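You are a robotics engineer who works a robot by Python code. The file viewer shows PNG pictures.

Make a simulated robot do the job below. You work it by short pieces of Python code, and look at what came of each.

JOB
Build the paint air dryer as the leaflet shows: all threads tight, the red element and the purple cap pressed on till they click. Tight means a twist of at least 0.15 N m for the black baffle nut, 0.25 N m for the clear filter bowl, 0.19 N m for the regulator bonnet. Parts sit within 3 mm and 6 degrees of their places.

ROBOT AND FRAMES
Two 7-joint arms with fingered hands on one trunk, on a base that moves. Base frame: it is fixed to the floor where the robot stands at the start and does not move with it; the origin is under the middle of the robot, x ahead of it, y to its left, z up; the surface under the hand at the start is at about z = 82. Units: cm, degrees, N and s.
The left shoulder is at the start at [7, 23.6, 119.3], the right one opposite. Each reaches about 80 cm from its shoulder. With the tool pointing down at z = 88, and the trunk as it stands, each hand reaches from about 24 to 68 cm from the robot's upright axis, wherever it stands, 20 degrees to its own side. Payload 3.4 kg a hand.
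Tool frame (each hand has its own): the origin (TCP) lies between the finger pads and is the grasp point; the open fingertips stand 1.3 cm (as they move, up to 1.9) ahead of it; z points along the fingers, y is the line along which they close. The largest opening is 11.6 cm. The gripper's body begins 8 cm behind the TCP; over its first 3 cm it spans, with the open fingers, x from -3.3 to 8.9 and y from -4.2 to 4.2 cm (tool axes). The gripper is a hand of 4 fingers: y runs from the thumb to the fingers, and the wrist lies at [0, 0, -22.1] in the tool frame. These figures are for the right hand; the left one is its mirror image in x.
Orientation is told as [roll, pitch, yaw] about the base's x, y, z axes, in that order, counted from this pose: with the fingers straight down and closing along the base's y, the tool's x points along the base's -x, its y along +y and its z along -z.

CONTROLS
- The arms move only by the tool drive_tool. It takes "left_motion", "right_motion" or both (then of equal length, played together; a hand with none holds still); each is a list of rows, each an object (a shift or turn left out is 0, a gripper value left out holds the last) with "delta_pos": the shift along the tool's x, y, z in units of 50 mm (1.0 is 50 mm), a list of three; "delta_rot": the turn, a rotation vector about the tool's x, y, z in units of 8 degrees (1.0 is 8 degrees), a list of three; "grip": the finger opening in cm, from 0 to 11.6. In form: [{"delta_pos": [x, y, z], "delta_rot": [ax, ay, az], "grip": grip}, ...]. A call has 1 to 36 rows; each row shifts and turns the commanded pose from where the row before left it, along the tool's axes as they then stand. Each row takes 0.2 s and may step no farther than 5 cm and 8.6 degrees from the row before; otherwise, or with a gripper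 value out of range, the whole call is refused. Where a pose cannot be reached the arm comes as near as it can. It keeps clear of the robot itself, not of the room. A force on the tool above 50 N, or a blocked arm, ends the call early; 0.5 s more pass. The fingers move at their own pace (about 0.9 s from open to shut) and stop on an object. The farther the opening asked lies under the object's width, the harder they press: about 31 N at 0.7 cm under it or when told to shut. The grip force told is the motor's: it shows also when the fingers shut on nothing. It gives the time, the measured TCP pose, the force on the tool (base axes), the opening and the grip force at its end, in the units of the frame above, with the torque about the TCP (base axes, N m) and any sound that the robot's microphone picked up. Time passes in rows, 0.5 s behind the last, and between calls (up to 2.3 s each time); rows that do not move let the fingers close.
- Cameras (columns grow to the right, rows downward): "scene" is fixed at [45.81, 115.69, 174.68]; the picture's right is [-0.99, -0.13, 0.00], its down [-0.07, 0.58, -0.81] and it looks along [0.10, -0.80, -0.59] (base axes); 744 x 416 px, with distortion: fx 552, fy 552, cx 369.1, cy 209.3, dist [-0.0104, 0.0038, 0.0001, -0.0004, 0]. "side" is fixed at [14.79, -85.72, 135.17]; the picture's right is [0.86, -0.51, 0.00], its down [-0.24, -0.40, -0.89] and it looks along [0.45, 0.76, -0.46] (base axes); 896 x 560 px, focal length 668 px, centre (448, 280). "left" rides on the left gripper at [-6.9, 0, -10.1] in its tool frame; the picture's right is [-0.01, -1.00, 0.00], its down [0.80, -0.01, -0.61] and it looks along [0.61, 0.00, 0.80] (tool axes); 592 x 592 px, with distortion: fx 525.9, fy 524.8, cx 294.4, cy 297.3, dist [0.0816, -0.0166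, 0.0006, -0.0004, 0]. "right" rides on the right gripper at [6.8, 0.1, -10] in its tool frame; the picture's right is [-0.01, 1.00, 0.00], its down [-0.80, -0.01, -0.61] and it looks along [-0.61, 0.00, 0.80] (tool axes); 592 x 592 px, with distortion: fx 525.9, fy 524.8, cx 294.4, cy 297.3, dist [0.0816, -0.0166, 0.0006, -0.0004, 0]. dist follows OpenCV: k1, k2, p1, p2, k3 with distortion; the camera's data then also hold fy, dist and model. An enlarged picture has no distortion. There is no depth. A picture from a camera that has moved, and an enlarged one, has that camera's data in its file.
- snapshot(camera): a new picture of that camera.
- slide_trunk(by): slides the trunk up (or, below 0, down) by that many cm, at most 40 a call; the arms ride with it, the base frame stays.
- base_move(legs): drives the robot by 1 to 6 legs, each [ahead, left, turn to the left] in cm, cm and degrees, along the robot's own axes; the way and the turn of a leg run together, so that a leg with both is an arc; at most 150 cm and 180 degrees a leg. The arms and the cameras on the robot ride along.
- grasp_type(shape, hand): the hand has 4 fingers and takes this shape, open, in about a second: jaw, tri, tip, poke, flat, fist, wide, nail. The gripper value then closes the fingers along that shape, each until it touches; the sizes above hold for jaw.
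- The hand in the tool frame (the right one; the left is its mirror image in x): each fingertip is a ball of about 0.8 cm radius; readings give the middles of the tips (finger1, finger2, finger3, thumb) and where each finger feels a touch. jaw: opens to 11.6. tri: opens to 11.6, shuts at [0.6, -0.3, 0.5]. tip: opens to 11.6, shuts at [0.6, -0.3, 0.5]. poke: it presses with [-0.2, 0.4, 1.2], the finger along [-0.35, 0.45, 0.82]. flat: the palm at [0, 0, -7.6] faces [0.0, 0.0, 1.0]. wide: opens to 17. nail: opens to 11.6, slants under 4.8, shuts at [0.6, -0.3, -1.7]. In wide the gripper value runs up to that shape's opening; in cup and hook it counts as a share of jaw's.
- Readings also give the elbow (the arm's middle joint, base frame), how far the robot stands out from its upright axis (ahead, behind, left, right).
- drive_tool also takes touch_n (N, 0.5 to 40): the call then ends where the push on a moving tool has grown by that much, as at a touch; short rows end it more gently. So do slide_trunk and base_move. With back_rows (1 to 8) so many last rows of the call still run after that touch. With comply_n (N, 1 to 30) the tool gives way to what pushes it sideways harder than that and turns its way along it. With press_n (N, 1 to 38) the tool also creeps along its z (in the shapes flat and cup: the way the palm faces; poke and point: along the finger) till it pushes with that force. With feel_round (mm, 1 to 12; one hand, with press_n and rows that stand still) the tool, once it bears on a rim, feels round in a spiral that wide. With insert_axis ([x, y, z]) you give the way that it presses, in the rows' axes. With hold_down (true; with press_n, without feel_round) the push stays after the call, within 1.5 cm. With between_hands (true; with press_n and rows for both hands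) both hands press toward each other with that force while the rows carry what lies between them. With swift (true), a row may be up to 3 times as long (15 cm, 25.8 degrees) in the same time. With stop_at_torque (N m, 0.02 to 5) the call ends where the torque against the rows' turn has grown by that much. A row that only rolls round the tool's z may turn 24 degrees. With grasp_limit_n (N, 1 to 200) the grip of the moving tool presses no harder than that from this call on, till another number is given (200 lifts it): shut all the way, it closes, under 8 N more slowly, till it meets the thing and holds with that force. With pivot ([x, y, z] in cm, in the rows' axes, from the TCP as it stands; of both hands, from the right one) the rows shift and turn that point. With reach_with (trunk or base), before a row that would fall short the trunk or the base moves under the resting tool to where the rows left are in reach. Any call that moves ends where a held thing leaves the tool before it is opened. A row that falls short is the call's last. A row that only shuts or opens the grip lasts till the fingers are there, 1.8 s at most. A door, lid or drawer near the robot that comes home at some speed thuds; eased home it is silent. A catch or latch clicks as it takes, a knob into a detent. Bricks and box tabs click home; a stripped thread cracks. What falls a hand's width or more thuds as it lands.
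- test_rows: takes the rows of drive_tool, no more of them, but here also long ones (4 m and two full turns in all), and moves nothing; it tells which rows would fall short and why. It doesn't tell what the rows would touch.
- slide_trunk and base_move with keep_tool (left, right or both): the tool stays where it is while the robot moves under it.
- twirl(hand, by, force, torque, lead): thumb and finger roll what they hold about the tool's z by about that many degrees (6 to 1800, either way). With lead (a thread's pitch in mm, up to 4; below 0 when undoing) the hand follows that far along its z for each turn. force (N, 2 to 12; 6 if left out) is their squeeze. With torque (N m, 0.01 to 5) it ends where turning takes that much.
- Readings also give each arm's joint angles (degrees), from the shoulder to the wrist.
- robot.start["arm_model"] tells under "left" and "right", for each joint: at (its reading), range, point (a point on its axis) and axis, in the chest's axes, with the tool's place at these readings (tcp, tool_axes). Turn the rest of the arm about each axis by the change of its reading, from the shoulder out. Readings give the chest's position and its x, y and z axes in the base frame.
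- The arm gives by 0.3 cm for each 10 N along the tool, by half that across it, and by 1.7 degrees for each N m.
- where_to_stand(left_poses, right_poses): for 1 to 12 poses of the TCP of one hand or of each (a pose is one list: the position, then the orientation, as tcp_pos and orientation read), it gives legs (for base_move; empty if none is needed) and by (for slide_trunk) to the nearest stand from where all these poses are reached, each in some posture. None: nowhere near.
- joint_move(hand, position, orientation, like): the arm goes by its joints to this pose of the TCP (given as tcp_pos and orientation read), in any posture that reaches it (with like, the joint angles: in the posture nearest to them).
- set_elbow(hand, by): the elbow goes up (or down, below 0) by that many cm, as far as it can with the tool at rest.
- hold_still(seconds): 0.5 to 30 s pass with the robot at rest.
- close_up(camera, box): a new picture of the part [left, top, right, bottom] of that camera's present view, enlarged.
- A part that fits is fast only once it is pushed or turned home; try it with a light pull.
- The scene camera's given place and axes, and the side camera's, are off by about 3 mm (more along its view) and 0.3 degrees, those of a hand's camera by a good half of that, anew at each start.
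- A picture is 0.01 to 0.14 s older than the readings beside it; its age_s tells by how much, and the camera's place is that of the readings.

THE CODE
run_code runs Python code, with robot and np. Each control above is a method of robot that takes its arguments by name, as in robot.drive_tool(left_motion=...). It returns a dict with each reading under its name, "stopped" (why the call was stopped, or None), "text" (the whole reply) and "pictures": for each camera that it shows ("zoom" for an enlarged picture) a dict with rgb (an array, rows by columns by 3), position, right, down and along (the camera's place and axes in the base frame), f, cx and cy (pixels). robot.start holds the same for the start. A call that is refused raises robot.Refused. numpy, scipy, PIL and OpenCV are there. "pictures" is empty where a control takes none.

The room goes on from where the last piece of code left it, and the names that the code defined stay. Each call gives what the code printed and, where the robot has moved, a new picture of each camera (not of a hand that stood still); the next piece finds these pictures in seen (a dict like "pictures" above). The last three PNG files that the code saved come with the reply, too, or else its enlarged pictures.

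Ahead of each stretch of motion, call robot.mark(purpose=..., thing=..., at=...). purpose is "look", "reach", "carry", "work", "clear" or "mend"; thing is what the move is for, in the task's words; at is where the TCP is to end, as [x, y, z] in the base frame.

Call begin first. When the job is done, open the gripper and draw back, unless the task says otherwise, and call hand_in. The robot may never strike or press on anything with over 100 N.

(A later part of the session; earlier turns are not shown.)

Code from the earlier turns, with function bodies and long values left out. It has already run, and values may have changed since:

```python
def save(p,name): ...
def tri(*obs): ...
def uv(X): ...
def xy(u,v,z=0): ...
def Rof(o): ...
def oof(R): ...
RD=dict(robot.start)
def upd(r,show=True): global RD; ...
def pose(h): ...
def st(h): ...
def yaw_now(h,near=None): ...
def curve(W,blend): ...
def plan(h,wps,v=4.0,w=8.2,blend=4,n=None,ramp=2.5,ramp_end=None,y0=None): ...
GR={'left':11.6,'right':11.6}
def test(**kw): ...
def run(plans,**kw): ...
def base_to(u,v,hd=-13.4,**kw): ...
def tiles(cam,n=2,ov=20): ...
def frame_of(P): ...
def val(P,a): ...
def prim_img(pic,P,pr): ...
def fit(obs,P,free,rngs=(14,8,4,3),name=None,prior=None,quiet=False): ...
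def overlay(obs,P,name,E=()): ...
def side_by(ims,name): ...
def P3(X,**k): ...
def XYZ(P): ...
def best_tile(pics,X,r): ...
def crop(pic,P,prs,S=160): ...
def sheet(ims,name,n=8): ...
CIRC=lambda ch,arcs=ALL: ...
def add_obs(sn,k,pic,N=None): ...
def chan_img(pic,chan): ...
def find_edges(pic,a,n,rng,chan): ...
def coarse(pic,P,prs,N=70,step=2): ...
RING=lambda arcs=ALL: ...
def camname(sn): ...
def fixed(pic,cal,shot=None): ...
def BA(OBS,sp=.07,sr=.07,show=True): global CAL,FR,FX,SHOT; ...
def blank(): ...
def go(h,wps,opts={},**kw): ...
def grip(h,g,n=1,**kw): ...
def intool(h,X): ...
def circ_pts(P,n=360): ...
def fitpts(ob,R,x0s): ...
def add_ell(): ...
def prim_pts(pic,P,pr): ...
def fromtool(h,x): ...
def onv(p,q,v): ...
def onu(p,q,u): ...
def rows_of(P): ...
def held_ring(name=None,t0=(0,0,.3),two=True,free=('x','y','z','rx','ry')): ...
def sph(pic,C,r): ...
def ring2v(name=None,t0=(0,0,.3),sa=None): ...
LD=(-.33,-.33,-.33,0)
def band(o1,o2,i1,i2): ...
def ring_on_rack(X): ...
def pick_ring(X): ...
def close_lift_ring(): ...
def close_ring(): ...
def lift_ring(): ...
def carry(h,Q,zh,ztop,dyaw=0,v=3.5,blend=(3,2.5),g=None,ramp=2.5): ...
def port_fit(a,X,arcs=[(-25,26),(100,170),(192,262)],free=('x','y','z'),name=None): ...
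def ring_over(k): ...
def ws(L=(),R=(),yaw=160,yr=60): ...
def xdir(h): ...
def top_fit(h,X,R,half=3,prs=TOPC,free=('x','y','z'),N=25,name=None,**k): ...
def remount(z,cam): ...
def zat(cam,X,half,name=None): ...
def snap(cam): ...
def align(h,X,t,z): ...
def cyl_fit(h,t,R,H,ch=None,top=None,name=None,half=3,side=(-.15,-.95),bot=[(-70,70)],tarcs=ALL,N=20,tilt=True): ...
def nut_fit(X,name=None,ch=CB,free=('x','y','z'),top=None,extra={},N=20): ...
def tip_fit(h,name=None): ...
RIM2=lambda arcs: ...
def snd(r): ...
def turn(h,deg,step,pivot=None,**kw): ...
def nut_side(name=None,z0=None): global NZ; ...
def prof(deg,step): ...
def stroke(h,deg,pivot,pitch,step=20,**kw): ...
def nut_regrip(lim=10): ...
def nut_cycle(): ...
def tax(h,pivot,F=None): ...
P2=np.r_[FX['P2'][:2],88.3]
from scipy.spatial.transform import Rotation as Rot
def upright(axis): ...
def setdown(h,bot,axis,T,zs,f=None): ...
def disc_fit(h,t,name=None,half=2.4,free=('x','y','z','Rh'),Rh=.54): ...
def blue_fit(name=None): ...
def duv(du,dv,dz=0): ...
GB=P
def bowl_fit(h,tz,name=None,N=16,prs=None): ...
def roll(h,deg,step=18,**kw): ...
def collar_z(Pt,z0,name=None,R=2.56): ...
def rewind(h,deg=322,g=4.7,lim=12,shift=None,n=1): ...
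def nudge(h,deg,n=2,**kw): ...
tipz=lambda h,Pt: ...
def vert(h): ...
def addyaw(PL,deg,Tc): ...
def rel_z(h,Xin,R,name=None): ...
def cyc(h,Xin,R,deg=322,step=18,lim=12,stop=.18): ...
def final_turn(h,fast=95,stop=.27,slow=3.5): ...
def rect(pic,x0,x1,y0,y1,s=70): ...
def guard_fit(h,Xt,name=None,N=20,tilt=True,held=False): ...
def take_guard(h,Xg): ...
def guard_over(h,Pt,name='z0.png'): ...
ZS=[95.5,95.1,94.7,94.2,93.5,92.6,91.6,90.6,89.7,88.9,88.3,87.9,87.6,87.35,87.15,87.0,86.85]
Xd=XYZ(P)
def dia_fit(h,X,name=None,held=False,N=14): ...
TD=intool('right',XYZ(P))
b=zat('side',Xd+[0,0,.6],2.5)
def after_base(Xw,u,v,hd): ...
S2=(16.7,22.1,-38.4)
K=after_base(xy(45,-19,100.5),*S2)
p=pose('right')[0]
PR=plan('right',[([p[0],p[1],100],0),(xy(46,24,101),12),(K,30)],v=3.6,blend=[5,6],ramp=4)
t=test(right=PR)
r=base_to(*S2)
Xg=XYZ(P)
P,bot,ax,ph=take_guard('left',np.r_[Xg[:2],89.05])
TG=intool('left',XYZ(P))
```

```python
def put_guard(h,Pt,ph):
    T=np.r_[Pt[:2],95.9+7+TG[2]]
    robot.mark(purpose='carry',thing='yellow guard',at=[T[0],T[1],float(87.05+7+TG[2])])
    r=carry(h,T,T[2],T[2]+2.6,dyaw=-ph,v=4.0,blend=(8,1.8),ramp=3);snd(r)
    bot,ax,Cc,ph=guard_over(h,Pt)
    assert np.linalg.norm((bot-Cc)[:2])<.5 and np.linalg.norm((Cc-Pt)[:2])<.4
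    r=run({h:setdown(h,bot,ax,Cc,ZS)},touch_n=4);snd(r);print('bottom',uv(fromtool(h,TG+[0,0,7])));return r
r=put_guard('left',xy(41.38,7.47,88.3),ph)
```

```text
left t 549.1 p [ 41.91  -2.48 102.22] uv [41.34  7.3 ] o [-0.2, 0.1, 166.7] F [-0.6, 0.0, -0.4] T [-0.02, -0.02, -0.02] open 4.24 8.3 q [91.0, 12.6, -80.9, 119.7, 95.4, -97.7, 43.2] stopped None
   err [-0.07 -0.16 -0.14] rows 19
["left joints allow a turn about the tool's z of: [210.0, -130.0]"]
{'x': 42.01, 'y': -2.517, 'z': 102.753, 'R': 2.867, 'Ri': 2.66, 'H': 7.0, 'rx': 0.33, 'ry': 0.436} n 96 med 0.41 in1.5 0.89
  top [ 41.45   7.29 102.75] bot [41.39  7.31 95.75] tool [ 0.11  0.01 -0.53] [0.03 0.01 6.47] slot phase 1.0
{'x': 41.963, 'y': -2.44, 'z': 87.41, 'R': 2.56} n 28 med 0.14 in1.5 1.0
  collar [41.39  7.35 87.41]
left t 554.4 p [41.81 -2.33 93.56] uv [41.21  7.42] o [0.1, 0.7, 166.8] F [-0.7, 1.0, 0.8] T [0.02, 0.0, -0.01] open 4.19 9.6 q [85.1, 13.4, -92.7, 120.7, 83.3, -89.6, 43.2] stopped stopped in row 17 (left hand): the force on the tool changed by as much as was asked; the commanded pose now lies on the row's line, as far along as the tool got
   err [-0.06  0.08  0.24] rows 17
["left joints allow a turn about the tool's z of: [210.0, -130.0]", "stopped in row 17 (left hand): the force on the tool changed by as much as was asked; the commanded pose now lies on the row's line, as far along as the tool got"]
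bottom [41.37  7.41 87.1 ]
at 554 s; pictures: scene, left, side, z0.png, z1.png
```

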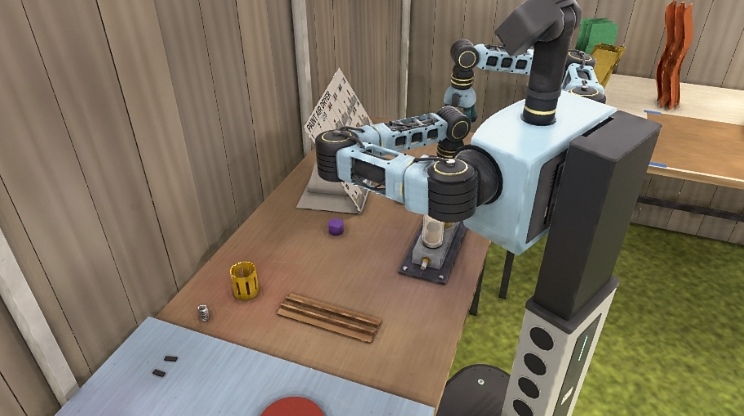

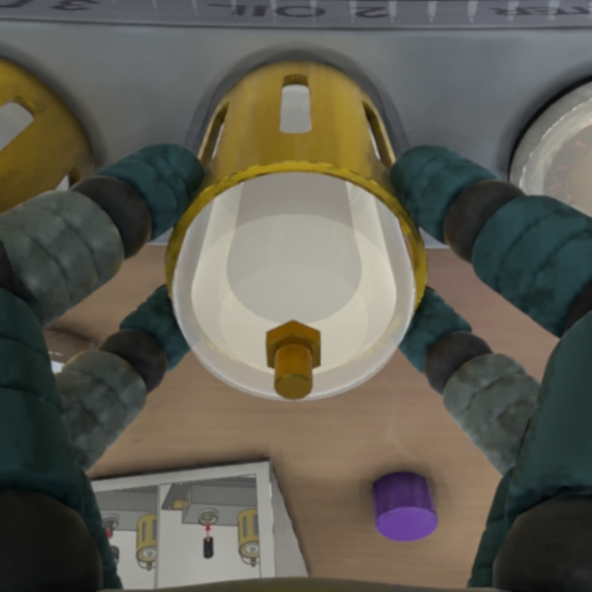

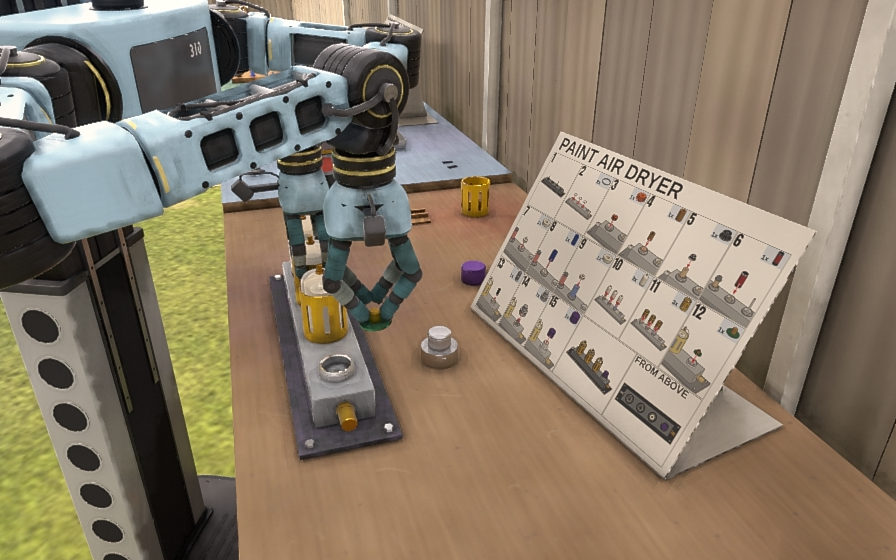

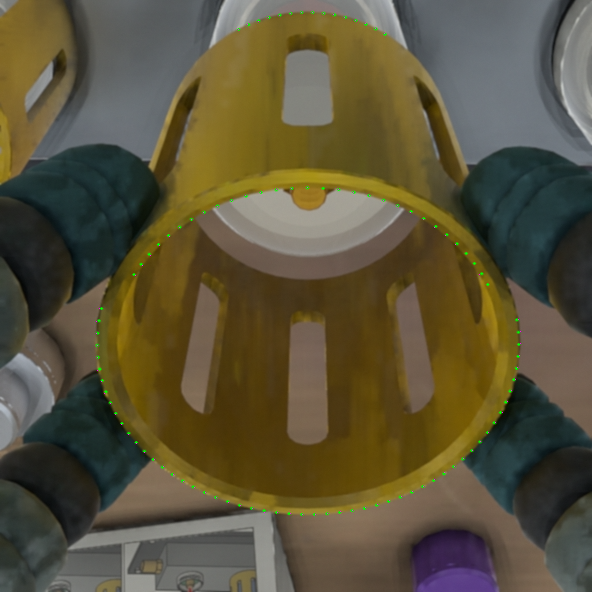

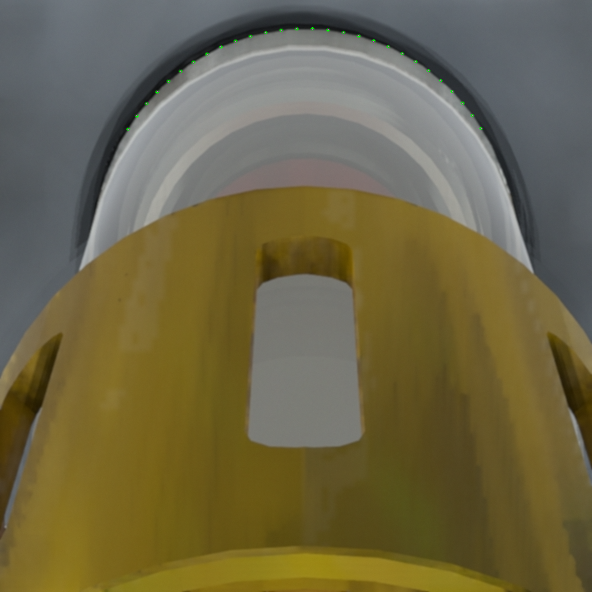

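```python
p=pose('left')[0];Xg=xy(79.3,44.5,89.05)
robot.mark(purpose='clear',thing='yellow guard',at=[p[0],p[1],101])
r=upd(robot.drive_tool(left_motion=[dict(delta_pos=[0,0,0],grip=5.6)]));GR['left']=5.6
robot.mark(purpose='reach',thing='yellow guard',at=[Xg[0],Xg[1],88.6])
PL=plan('left',[([p[0],p[1],101.5],0),(xy(52,16,101.5),0),([Xg[0],Xg[1],99],0,6.2),([Xg[0],Xg[1],92.5],0)],v=4.4,blend=[2,5,5])
t=test(left=PL);print(t,len(PL));assert t.startswith('every')
r=run({'left':PL});snd(r)
P,bot,ax,ph=guard_fit('left',Xg,'z0.png',N=50,tilt=False);Xg=XYZ(P);assert abs(Xg[2]-89.05)<.4
c=zat('scene',P2+[0,0,3],8);save(c,'z2.png')
P,bot,ax,ph=take_guard('left',np.r_[Xg[:2],89.05]);TG=intool('left',XYZ(P));print(TG,ph)
```

```text
every row is in reach
left fingertips at the last pose, as now bent (base frame): [[84.8, 21.7, 92.0], [88.4, 20.8, 92.0], [90.1, 28.0, 92.0], [86.4, 28.8, 92.0]] 19
left t 560.3 p [87.5  24.91 92.52] uv [79.35 44.51] o [0.0, 0.1, 166.7] F [-0.5, 0.5, -0.6] T [0.02, -0.01, 0.0] open 6.19 0.1 q [74.6, 76.1, -79.5, 86.5, 86.6, -85.1, -54.3] stopped None
   err [ 0.05 -0.    0.02] rows 18
["left joints allow a turn about the tool's z of: [110.0, -220.0]"]
{'x': 87.244, 'y': 25.046, 'z': 89.306, 'R': 2.867, 'Ri': 2.66, 'H': 7.0, 'rx': 0.0, 'ry': 0.0} n 105 med 0.55 in1.5 0.9
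  top [79.06 44.58 89.31] bot [79.06 44.58 82.31] tool [-0.29 -0.07  3.21] [-0.3  -0.07 10.21] slot phase 0.4
left t 561.9 p [87.05 25.02 88.64] uv [78.88 44.51] o [-0.1, 0.0, 166.7] F [0.3, -0.1, 0.6] T [0.01, 0.02, -0.04] open 5.8 0.2 q [70.4, 75.4, -81.0, 85.6, 85.9, -79.5, -54.3] stopped None
   err [-0.19 -0.03  0.04] rows 5
{'x': 87.158, 'y': 24.959, 'z': 89.172, 'R': 2.867, 'Ri': 2.66, 'H': 7.0, 'rx': 0.0, 'ry': 0.0} n 90 med 0.49 in1.5 0.87
  top [79.   44.48 89.17] bot [79.   44.48 82.17] tool [ 0.12  0.03 -0.53] [0.12 0.05 6.47] slot phase 1.1
left t 563.5 p [87.28 24.9  88.51] uv [79.13 44.45] o [-0.1, 0.0, 166.7] F [0.0, 0.4, -0.4] T [-0.02, -0.01, -0.01] open 4.27 9.3 q [70.4, 75.1, -80.9, 85.1, 85.8, -79.6, -54.4] stopped None
[[-1.98, 2.77, 0.43], [1.94, 2.99, 0.5], [1.91, -3.07, 0.55], [-1.88, -2.8, 0.47]] [[-1.51, 2.3, 0.42], [1.65, 2.45, 0.38], [1.47, -2.62, 0.61], [-1.47, -2.47, 0.46]]
{'x': 87.294, 'y': 24.869, 'z': 89.078, 'R': 2.867, 'Ri': 2.66, 'H': 7.0, 'rx': 0.606, 'ry': 0.643} n 95 med 0.36 in1.5 0.94
  top [79.15 44.42 89.08] bot [79.06 44.48 82.08] tool [ 0.02  0.03 -0.57] [-0.07 -0.02  6.43] slot phase 0.9
[ 0.02  0.03 -0.57] 0.8679665313807424
at 564 s; pictures: scene, left, side, z0.png, z2.png, z1.png
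```

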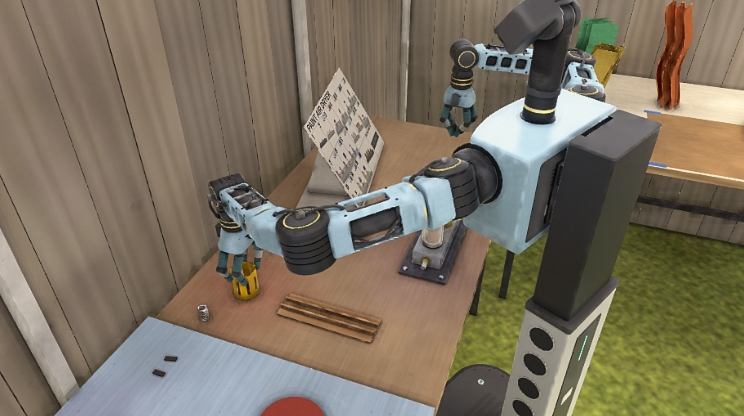

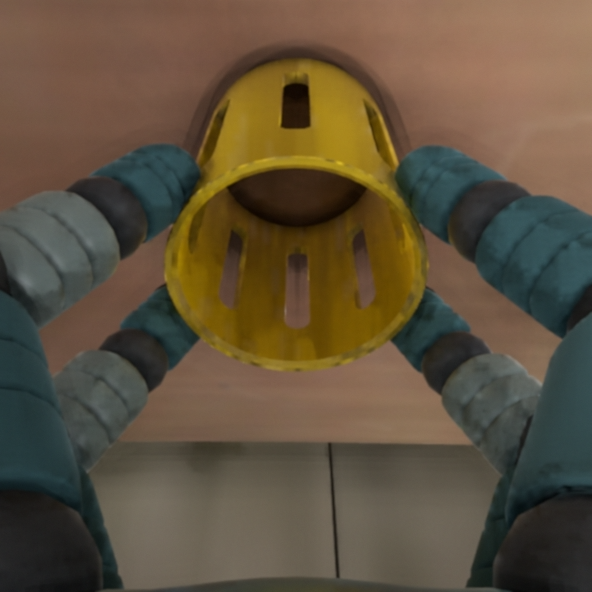

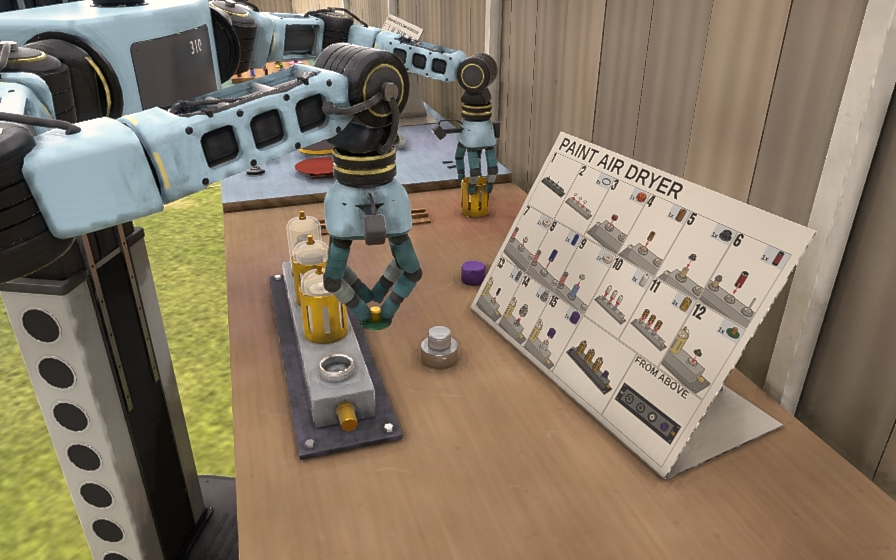

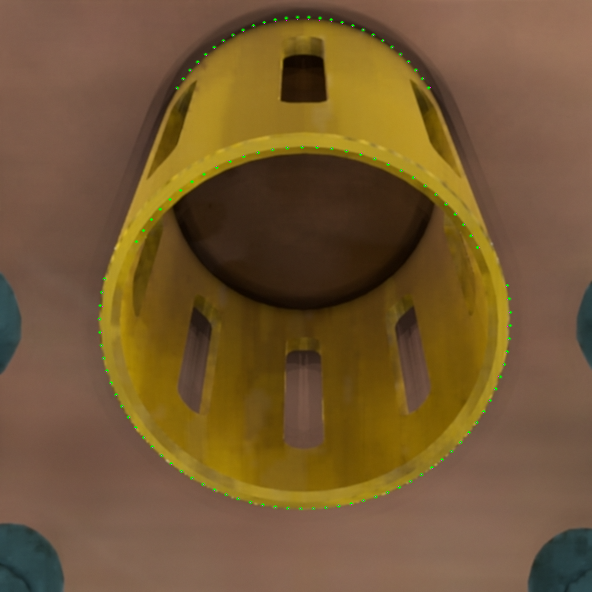

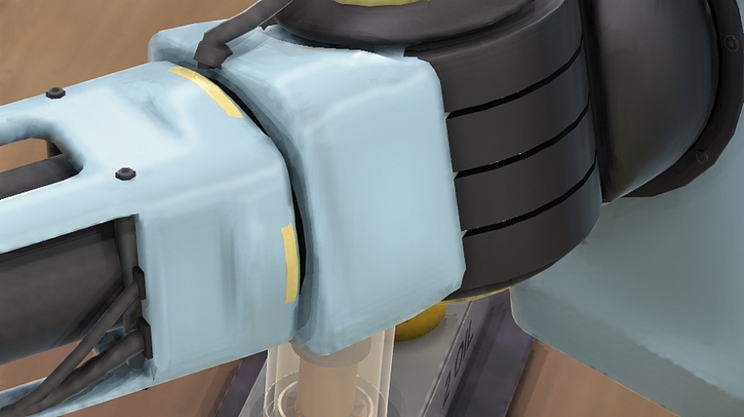

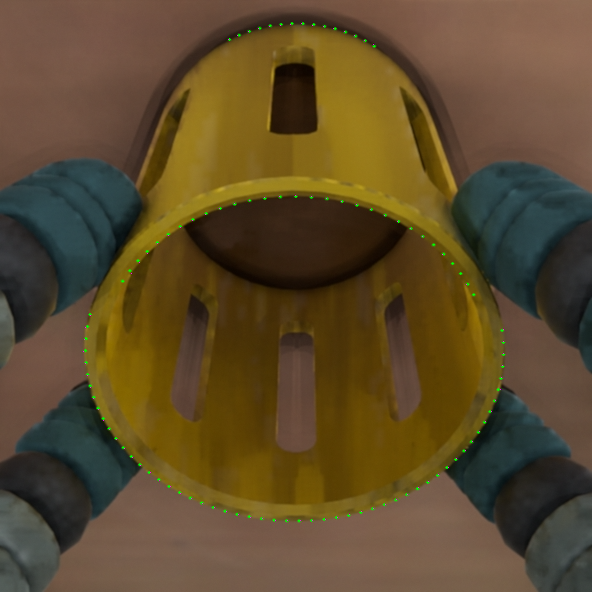

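```python
Pt=xy(41.36,16.95,88.3);T=np.r_[Pt[:2],95.9+7+TG[2]];p=pose('left')[0]
robot.mark(purpose='carry',thing='yellow guard',at=[T[0],T[1],93.5])
PL=plan('left',[([p[0],p[1],100],0),(xy(55,22,105),-ph),([T[0],T[1],105],-ph),(T,-ph)],v=4,blend=[7,6,1.8],ramp=3,ramp_end=3)
t=test(left=PL);print(t,len(PL));assert t.startswith('every')
r=run({'left':PL});snd(r)
bot,ax,Cc,ph=guard_over('left',Pt)
assert np.linalg.norm((bot-Cc)[:2])<.5 and np.linalg.norm((Cc-Pt)[:2])<.4
PL=setdown('left',bot,ax,Cc,ZS);t=test(left=PL);print(t);assert t.startswith('every')
r=run({'left':PL},touch_n=4);snd(r);print('bottom',uv(fromtool('left',TG+[0,0,7])))
```

```text
every row is in reach
left fingertips at the last pose, as now bent (base frame): [[41.7, 4.6, 102.2], [45.4, 3.5, 102.1], [46.8, 9.3, 102.1], [43.1, 10.1, 102.2]] 19
left t 568.6 p [ 44.37   6.85 102.56] uv [41.57 16.95] o [-0.1, 0.0, 165.9] F [0.5, -0.1, 0.1] T [0.02, 0.0, 0.0] open 4.23 8.8 q [95.6, 31.2, -79.8, 140.1, 103.1, -94.7, 44.5] stopped None
   err [ 0.21 -0.05  0.23] rows 18
["left joints allow a turn about the tool's z of: [210.0, -130.0]"]
{'x': 44.415, 'y': 6.83, 'z': 103.141, 'R': 2.867, 'Ri': 2.66, 'H': 7.0, 'rx': 0.022, 'ry': 0.164} n 93 med 0.41 in1.5 0.94
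  top [ 41.62  16.94 103.14] bot [41.6  16.94 96.14] tool [ 0.05  0.01 -0.58] [0.03 0.02 6.42] slot phase -0.3
{'x': 44.185, 'y': 6.893, 'z': 87.41, 'R': 2.56} n 28 med 0.3 in1.5 1.0
  collar [41.38 16.94 87.41]
every row is in reach
left fingertips at the last pose, as now bent (base frame): [[41.5, 4.7, 92.9], [45.1, 3.6, 92.9], [46.6, 9.4, 92.9], [42.8, 10.1, 92.9]]
left t 573.9 p [43.94  6.82 93.45] uv [41.16 16.82] o [-0.1, 0.0, 165.9] F [-0.1, 1.2, 1.4] T [-0.02, 0.01, 0.02] open 4.19 8.9 q [86.5, 31.0, -94.6, 141.2, 83.0, -88.4, 45.2] stopped stopped in row 17 (left hand): the force on the tool changed by as much as was asked; the commanded pose now lies on the row's line, as far along as the tool got
   err [-0.2  -0.09  0.18] rows 17
["left joints allow a turn about the tool's z of: [210.0, -130.0]", "stopped in row 17 (left hand): the force on the tool changed by as much as was asked; the commanded pose now lies on the row's line, as far along as the tool got"]
bottom [41.18 16.8  87.02]
at 574 s; pictures: scene, left, side, z0.png, z1.png
```

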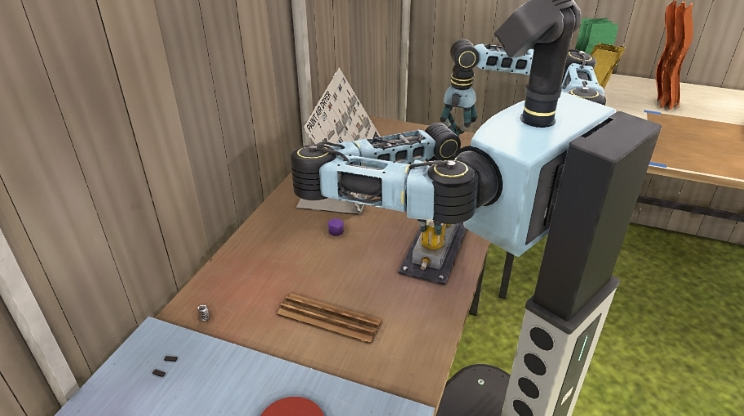

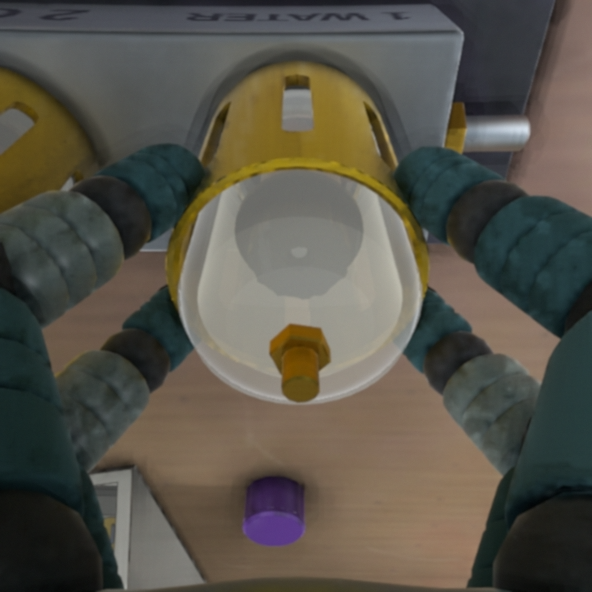

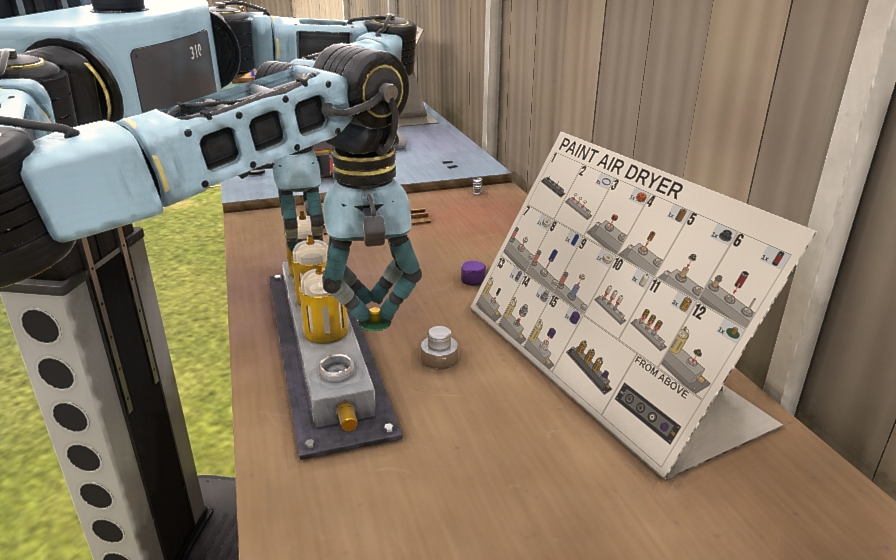

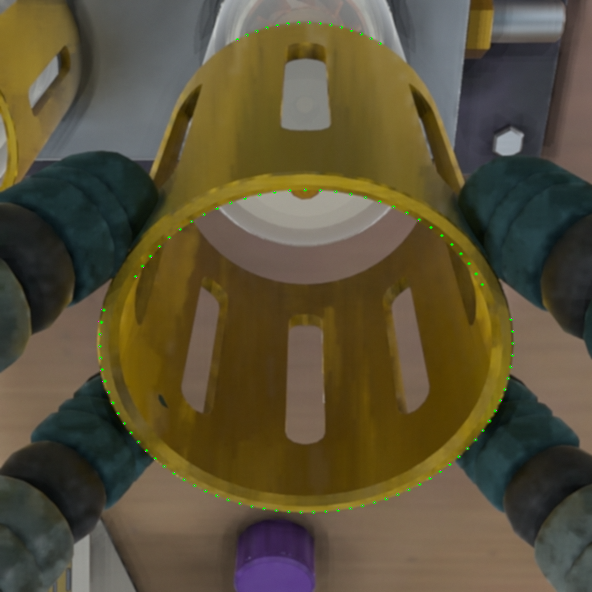

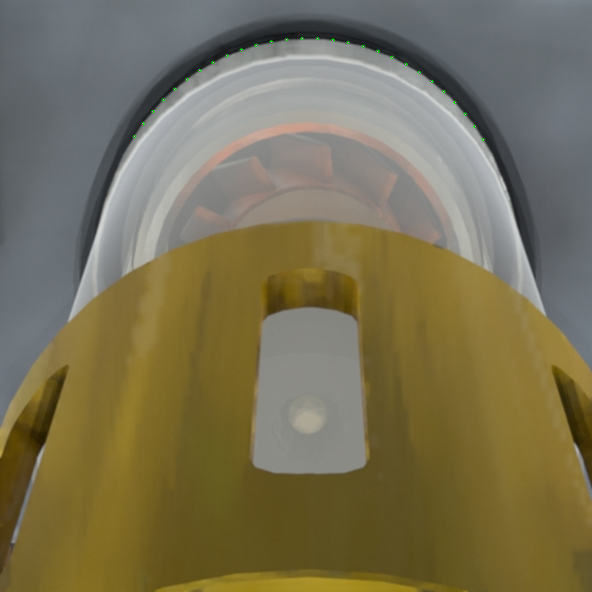

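```python
Xs=xy(83.6,55.5,84);b=zat('side',Xs,3);c=zat('scene',Xs,3);side_by([b['rgb'],c['rgb']],'z0.png')
X,e=tri((seen['scene'],[150,317]),(seen['side'],[511,174]));print('blue table corner',uv(X),e)
print(robot.where_to_stand(left_poses=[[*map(float,xy(84.3,53.8,85)),0,0,100],[*map(float,xy(41.5,-13.4,90.5)),0,0,76.6],[*map(float,xy(41.5,-13.4,101)),0,0,76.6]])['text'])
```

```text
blue table corner [93.29 60.8  83.74] [0.15 0.15]
legs: [[7.5, 0.0, 0.0], [0.0, 0.0, -15.0]]
by: 0.0
at 574 s; pictures: scene, side, z0.png
```

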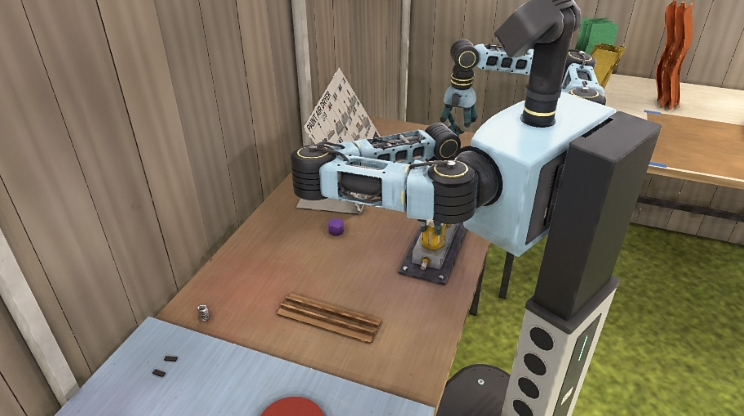

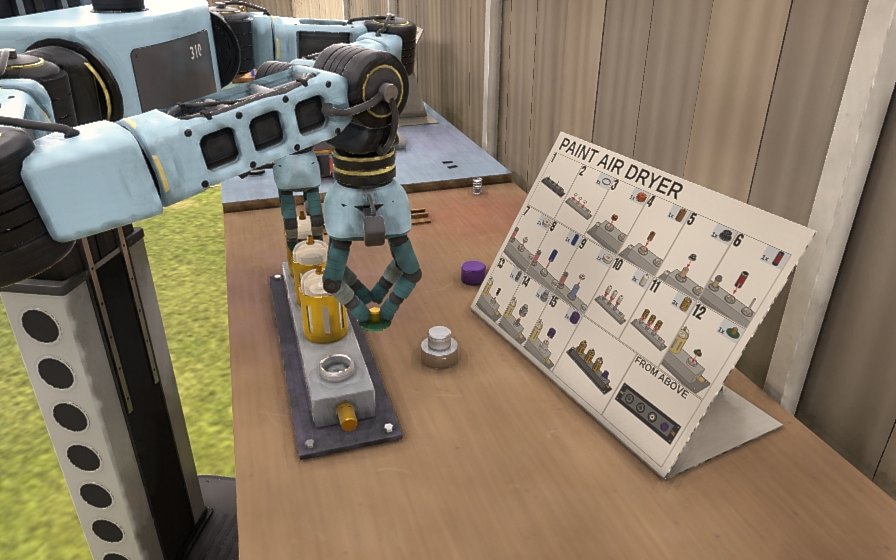

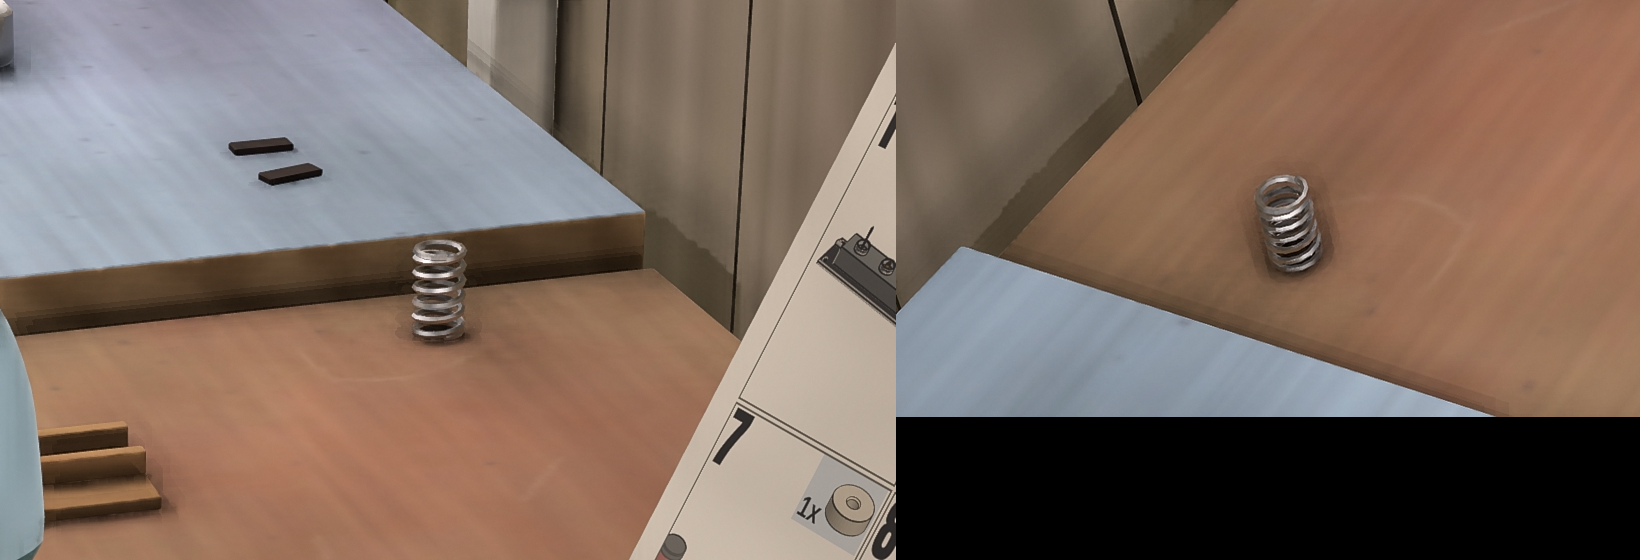

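```python
Xs,e=tri((b,[439,247]),(c,[386,191]));print('spring top',uv(Xs),e);X,e=tri((b,[644,211]),(c,[65,247]));print('corner',uv(X),e)
S3=(18,22,-53.4)
Ts=Xs-Rof([0,0,105])@np.array([-1.88,0,0]);print(uv(Ts))
K=after_base(np.r_[Ts[:2],96],*S3);print(uv(K))
p=pose('left')[0]
robot.mark(purpose='clear',thing='yellow guard',at=[float(x) for x in K])
r=upd(robot.drive_tool(left_motion=[dict(delta_pos=[0,0,0],grip=5.6)]));GR['left']=5.6
dyl=105+(RD['robot x, y, heading'][2]-S3[2])-yaw_now('left',166)
PL=plan('left',[([p[0],p[1],101.5],0),(xy(56,24,101.5),dyl*.3),(K,dyl,3.2)],v=4.4,blend=[2,8])
P4=xy(41.5,-11.57,88.3);dyr=76.6-yaw_now('right',70);T=P4-Rof([0,0,76.6])@np.r_[TD[:2],0]
PR=plan('right',[([T[0],T[1]-1.0,97],dyr),([T[0],T[1],94],dyr),([T[0],T[1],91],dyr)],blend=[2,1],n=len(PL)-1,ramp=6,ramp_end=4)
t=test(left=PL,right=PR);print(t,len(PL));assert t.startswith('every')
```

```text
spring top [83.68 55.29 85.45] [0. 0.]
corner [94.34 60.91 84.02] [0.02 0.02]
[84.58 53.64 85.45]
[72.94 69.3  96.  ]
every row is in reach
left fingertips at the last pose, as now bent (base frame): [[83.0, 50.5, 95.5], [84.9, 47.2, 95.5], [91.2, 50.8, 95.4], [89.3, 54.0, 95.5]]
right fingertips at the last pose, as now bent (base frame): [[36.6, -20.6, 90.6], [38.0, -17.1, 90.5], [39.2, -17.3, 90.6], [38.9, -21.2, 90.6]] 20
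at 575 s; pictures: scene, left, side
```

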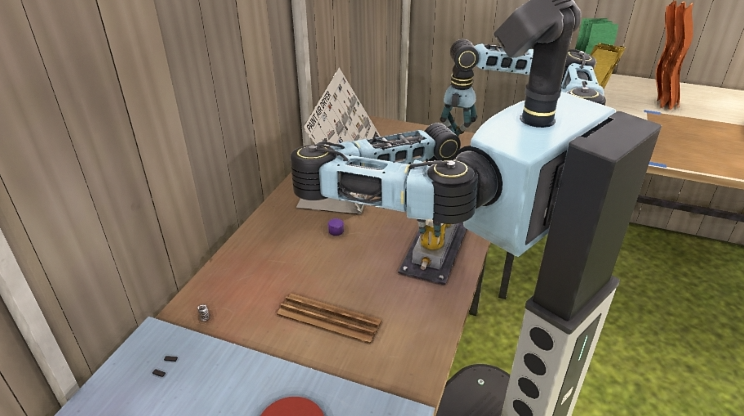

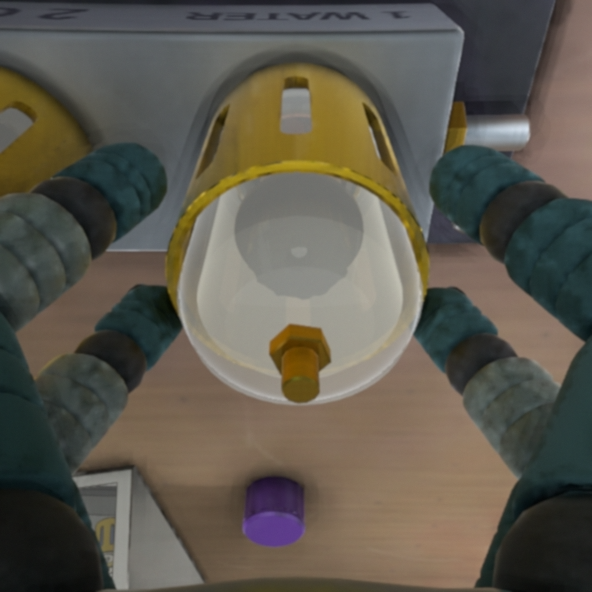

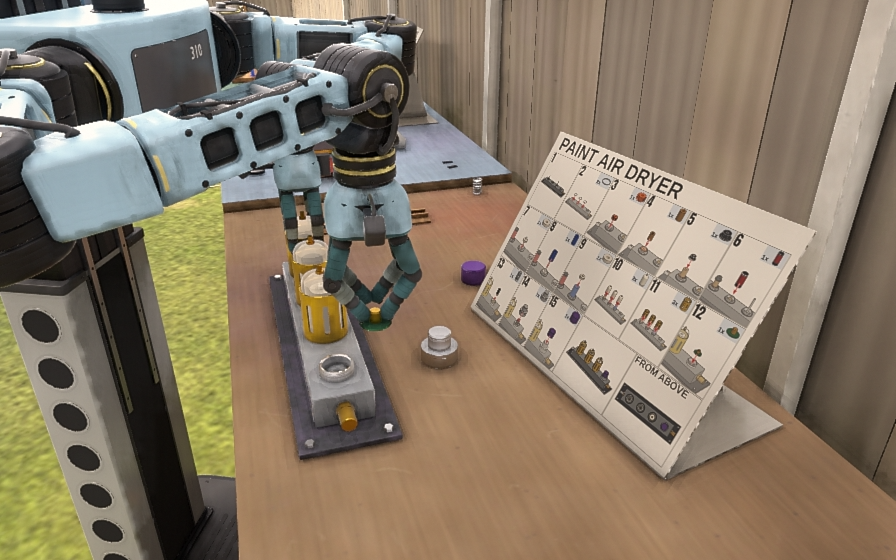

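```python
dyl=105-yaw_now('left',166);p=pose('left')[0]
PL=plan('left',[([p[0],p[1],101.5],0),(xy(56,24,101.5),dyl*.3),([Ts[0],Ts[1],96],dyl,3.2),([Ts[0],Ts[1],88],dyl)],v=4.4,blend=[2,8,5])
PT=plan('left',[([p[0],p[1],101.5],0),(xy(56,24,101.5),dyl*.3),([Ts[0],Ts[1],96],dyl,3.2),([Ts[0],Ts[1],84.8],dyl)],v=4.4,blend=[2,8,5]);print(test(left=PT))
PR=plan('right',[([T[0],T[1]-1.0,97],dyr),([T[0],T[1],94],dyr),([T[0],T[1],91],dyr)],blend=[2,1],n=len(PL)-1,ramp=6,ramp_end=4)
t=test(left=PL,right=PR);print(t,len(PL));assert t.startswith('every')
robot.mark(purpose='carry',thing='green diaphragm',at=[T[0],T[1],89.6])
r=run({'left':PL,'right':PR});snd(r)
P=dia_fit('right',fromtool('right',TD),'z0.png',held=True);Xt,Rm=frame_of(P);DB=Xt-.25*Rm[:,2]
Pp,prs=port_fit(zat('right',P4,3),P4,arcs=[(-75,75)],free=('x','y'),name='z1.png')
a=zat('left',Xs-[0,0,1.2],2.6);save(a,'z2.png')
```

```text
every row is in reach
left fingertips at the last pose, as now bent (base frame): [[90.8, 33.5, 84.4], [91.7, 29.9, 84.4], [98.8, 31.7, 84.3], [97.7, 35.4, 84.3]]
every row is in reach
left fingertips at the last pose, as now bent (base frame): [[90.8, 33.5, 87.6], [91.8, 29.9, 87.6], [98.8, 31.7, 87.5], [97.7, 35.4, 87.5]]
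right fingertips at the last pose, as now bent (base frame): [[36.6, -20.6, 90.6], [38.0, -17.1, 90.5], [39.2, -17.3, 90.6], [38.9, -21.2, 90.6]] 20
left t 580.0 p [94.74 32.72 87.84] uv [84.58 53.79] o [0.0, 0.2, 104.9] F [-0.1, -0.4, 0.9] T [-0.04, 0.01, 0.02] open 3.13 0.0 q [73.0, 69.6, -83.6, 57.0, 90.5, -78.7, -139.3] stopped None
   err [ 0.03  0.14 -0.16] rows 19
right t 580.0 p [ 38.06 -19.05  90.96] uv [41.44 -9.71] o [0.3, -0.1, 76.4] F [-0.2, -0.3, -1.5] T [0.0, 0.03, -0.01] open 0.71 5.2 q [74.1, 59.5, -86.2, 130.0, 77.5, -87.6, -134.8] stopped None
   err [ 0.02  0.06 -0.04] rows 19
["left joints allow a turn about the tool's z of: [30.0, -310.0]", "right joints allow a turn about the tool's z of: [310.0, -30.0]"]
{'x': 37.695, 'y': -20.847, 'z': 89.637, 'R': 1.663, 'Rb': 0.642, 'H': 1.147, 'rx': -0.431, 'ry': 1.108} n 52 med 0.22 in1.5 0.9
  disc [ 41.5  -11.54  89.64] tool [ 1.83 -0.08  1.32]
{'x': 37.591, 'y': -20.823, 'z': 88.3, 'R': 2.0} n 35 med 0.64 in1.5 0.86
port [ 41.39 -11.54  88.3 ]
at 580 s; pictures: scene, right, left, side, z0.png, z1.png, z2.png
```

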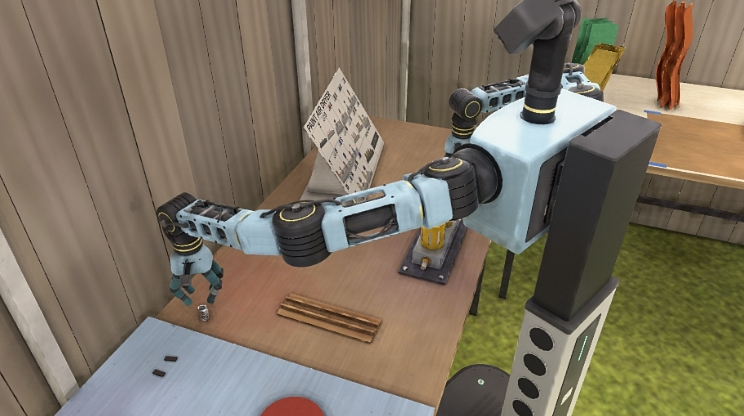

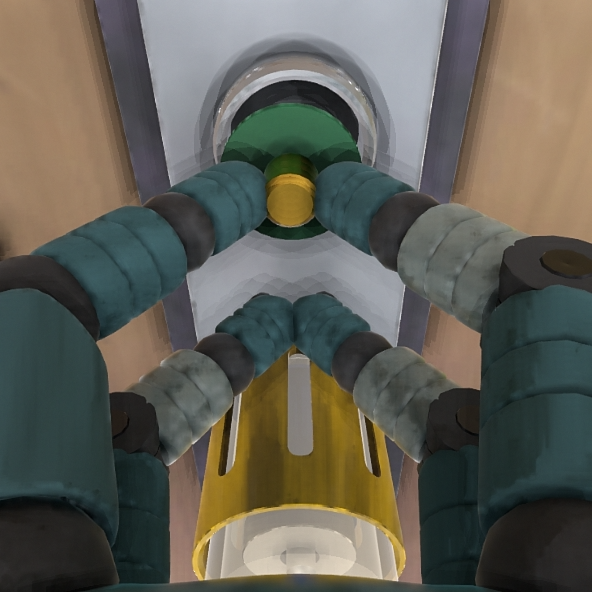

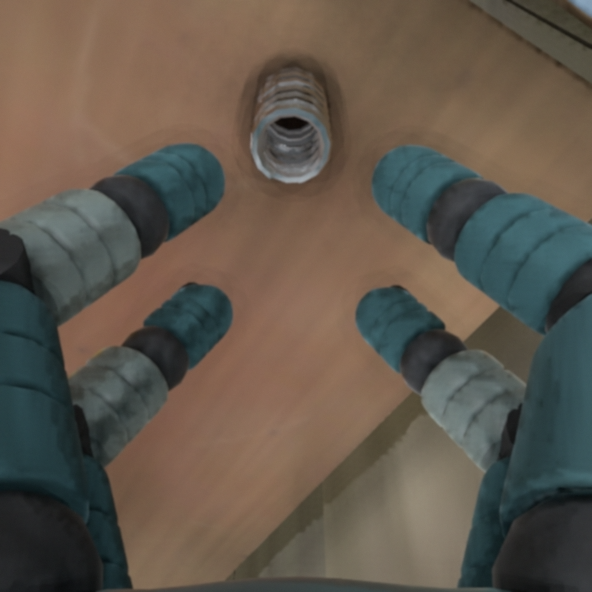

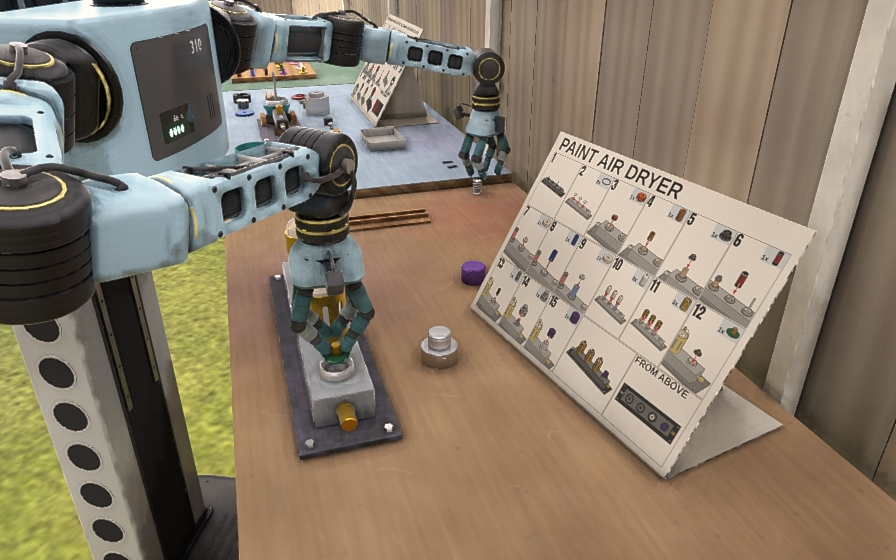

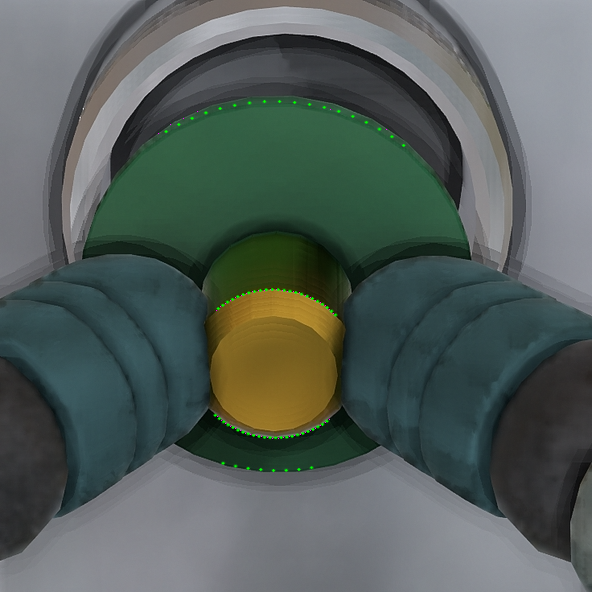

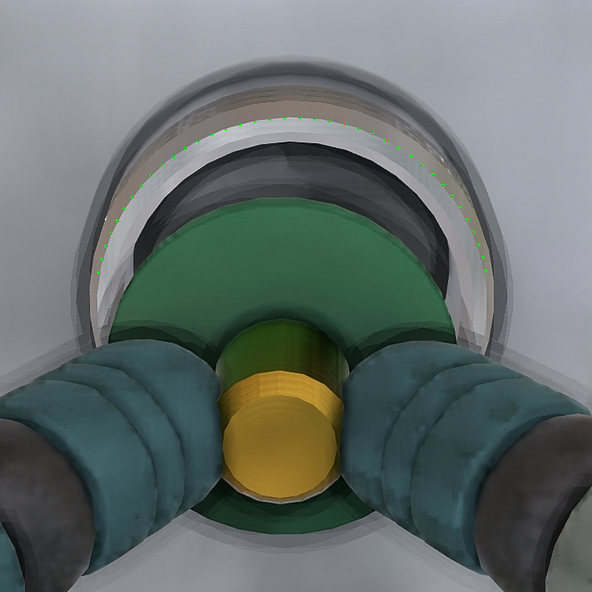

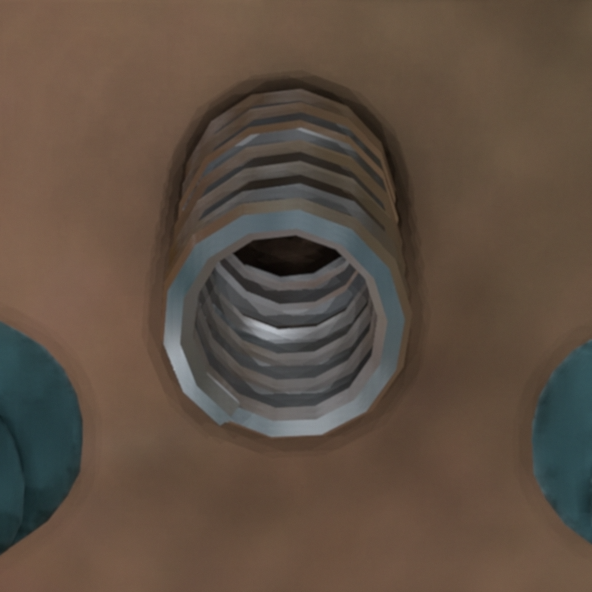

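```python
a=zat('right',P4,3);prs=[(('circ','Ri',0,[(-65,65)]),LD)]
Pi=fit([(a,prs)],P3(XYZ(Pp),Ri=1.75),['x','y','Ri'],rngs=(8,5,3));print(uv(XYZ(Pi)))
T=(XYZ(Pi)+XYZ(Pp))/2
PL=setdown('right',DB,vert('right'),T,[89.2,88.9,88.65,88.45,88.25,88.05,87.85,87.65,87.45],f=[.8])
r=run({'right':PL},touch_n=2.2);snd(r);print(r.get('right_touch'))
P=dia_fit('right',fromtool('right',TD),'z0.png',held=True)
b=zat('side',P4+[0,0,.5],3);save(b,'z1.png')
```

```text
{'x': 37.577, 'y': -20.903, 'z': 88.3, 'Ri': 1.704} n 33 med 0.13 in1.5 1.0
[ 41.4  -11.63  88.3 ]
right t 582.3 p [ 38.08 -19.2   89.09] uv [41.49 -9.85] o [-0.4, 0.4, 76.3] F [0.5, 0.2, 0.7] T [-0.06, -0.01, -0.01] open 0.72 5.3 q [72.0, 59.6, -87.7, 129.6, 73.9, -85.5, -134.8] stopped None
   err [ 0.13 -0.14  0.07] rows 9
["right joints allow a turn about the tool's z of: [310.0, -30.0]"]
[[1.84, 0.56, 0.43], None, None, [1.99, -0.83, 0.52]]
{'x': 37.72, 'y': -21.001, 'z': 87.783, 'R': 1.663, 'Rb': 0.642, 'H': 1.147, 'rx': -0.873, 'ry': 0.084} n 54 med 0.23 in1.5 1.0
  disc [ 41.56 -11.69  87.78] tool [ 1.83 -0.07  1.32]
at 582 s; pictures: scene, right, side, z0.png, z1.png
```

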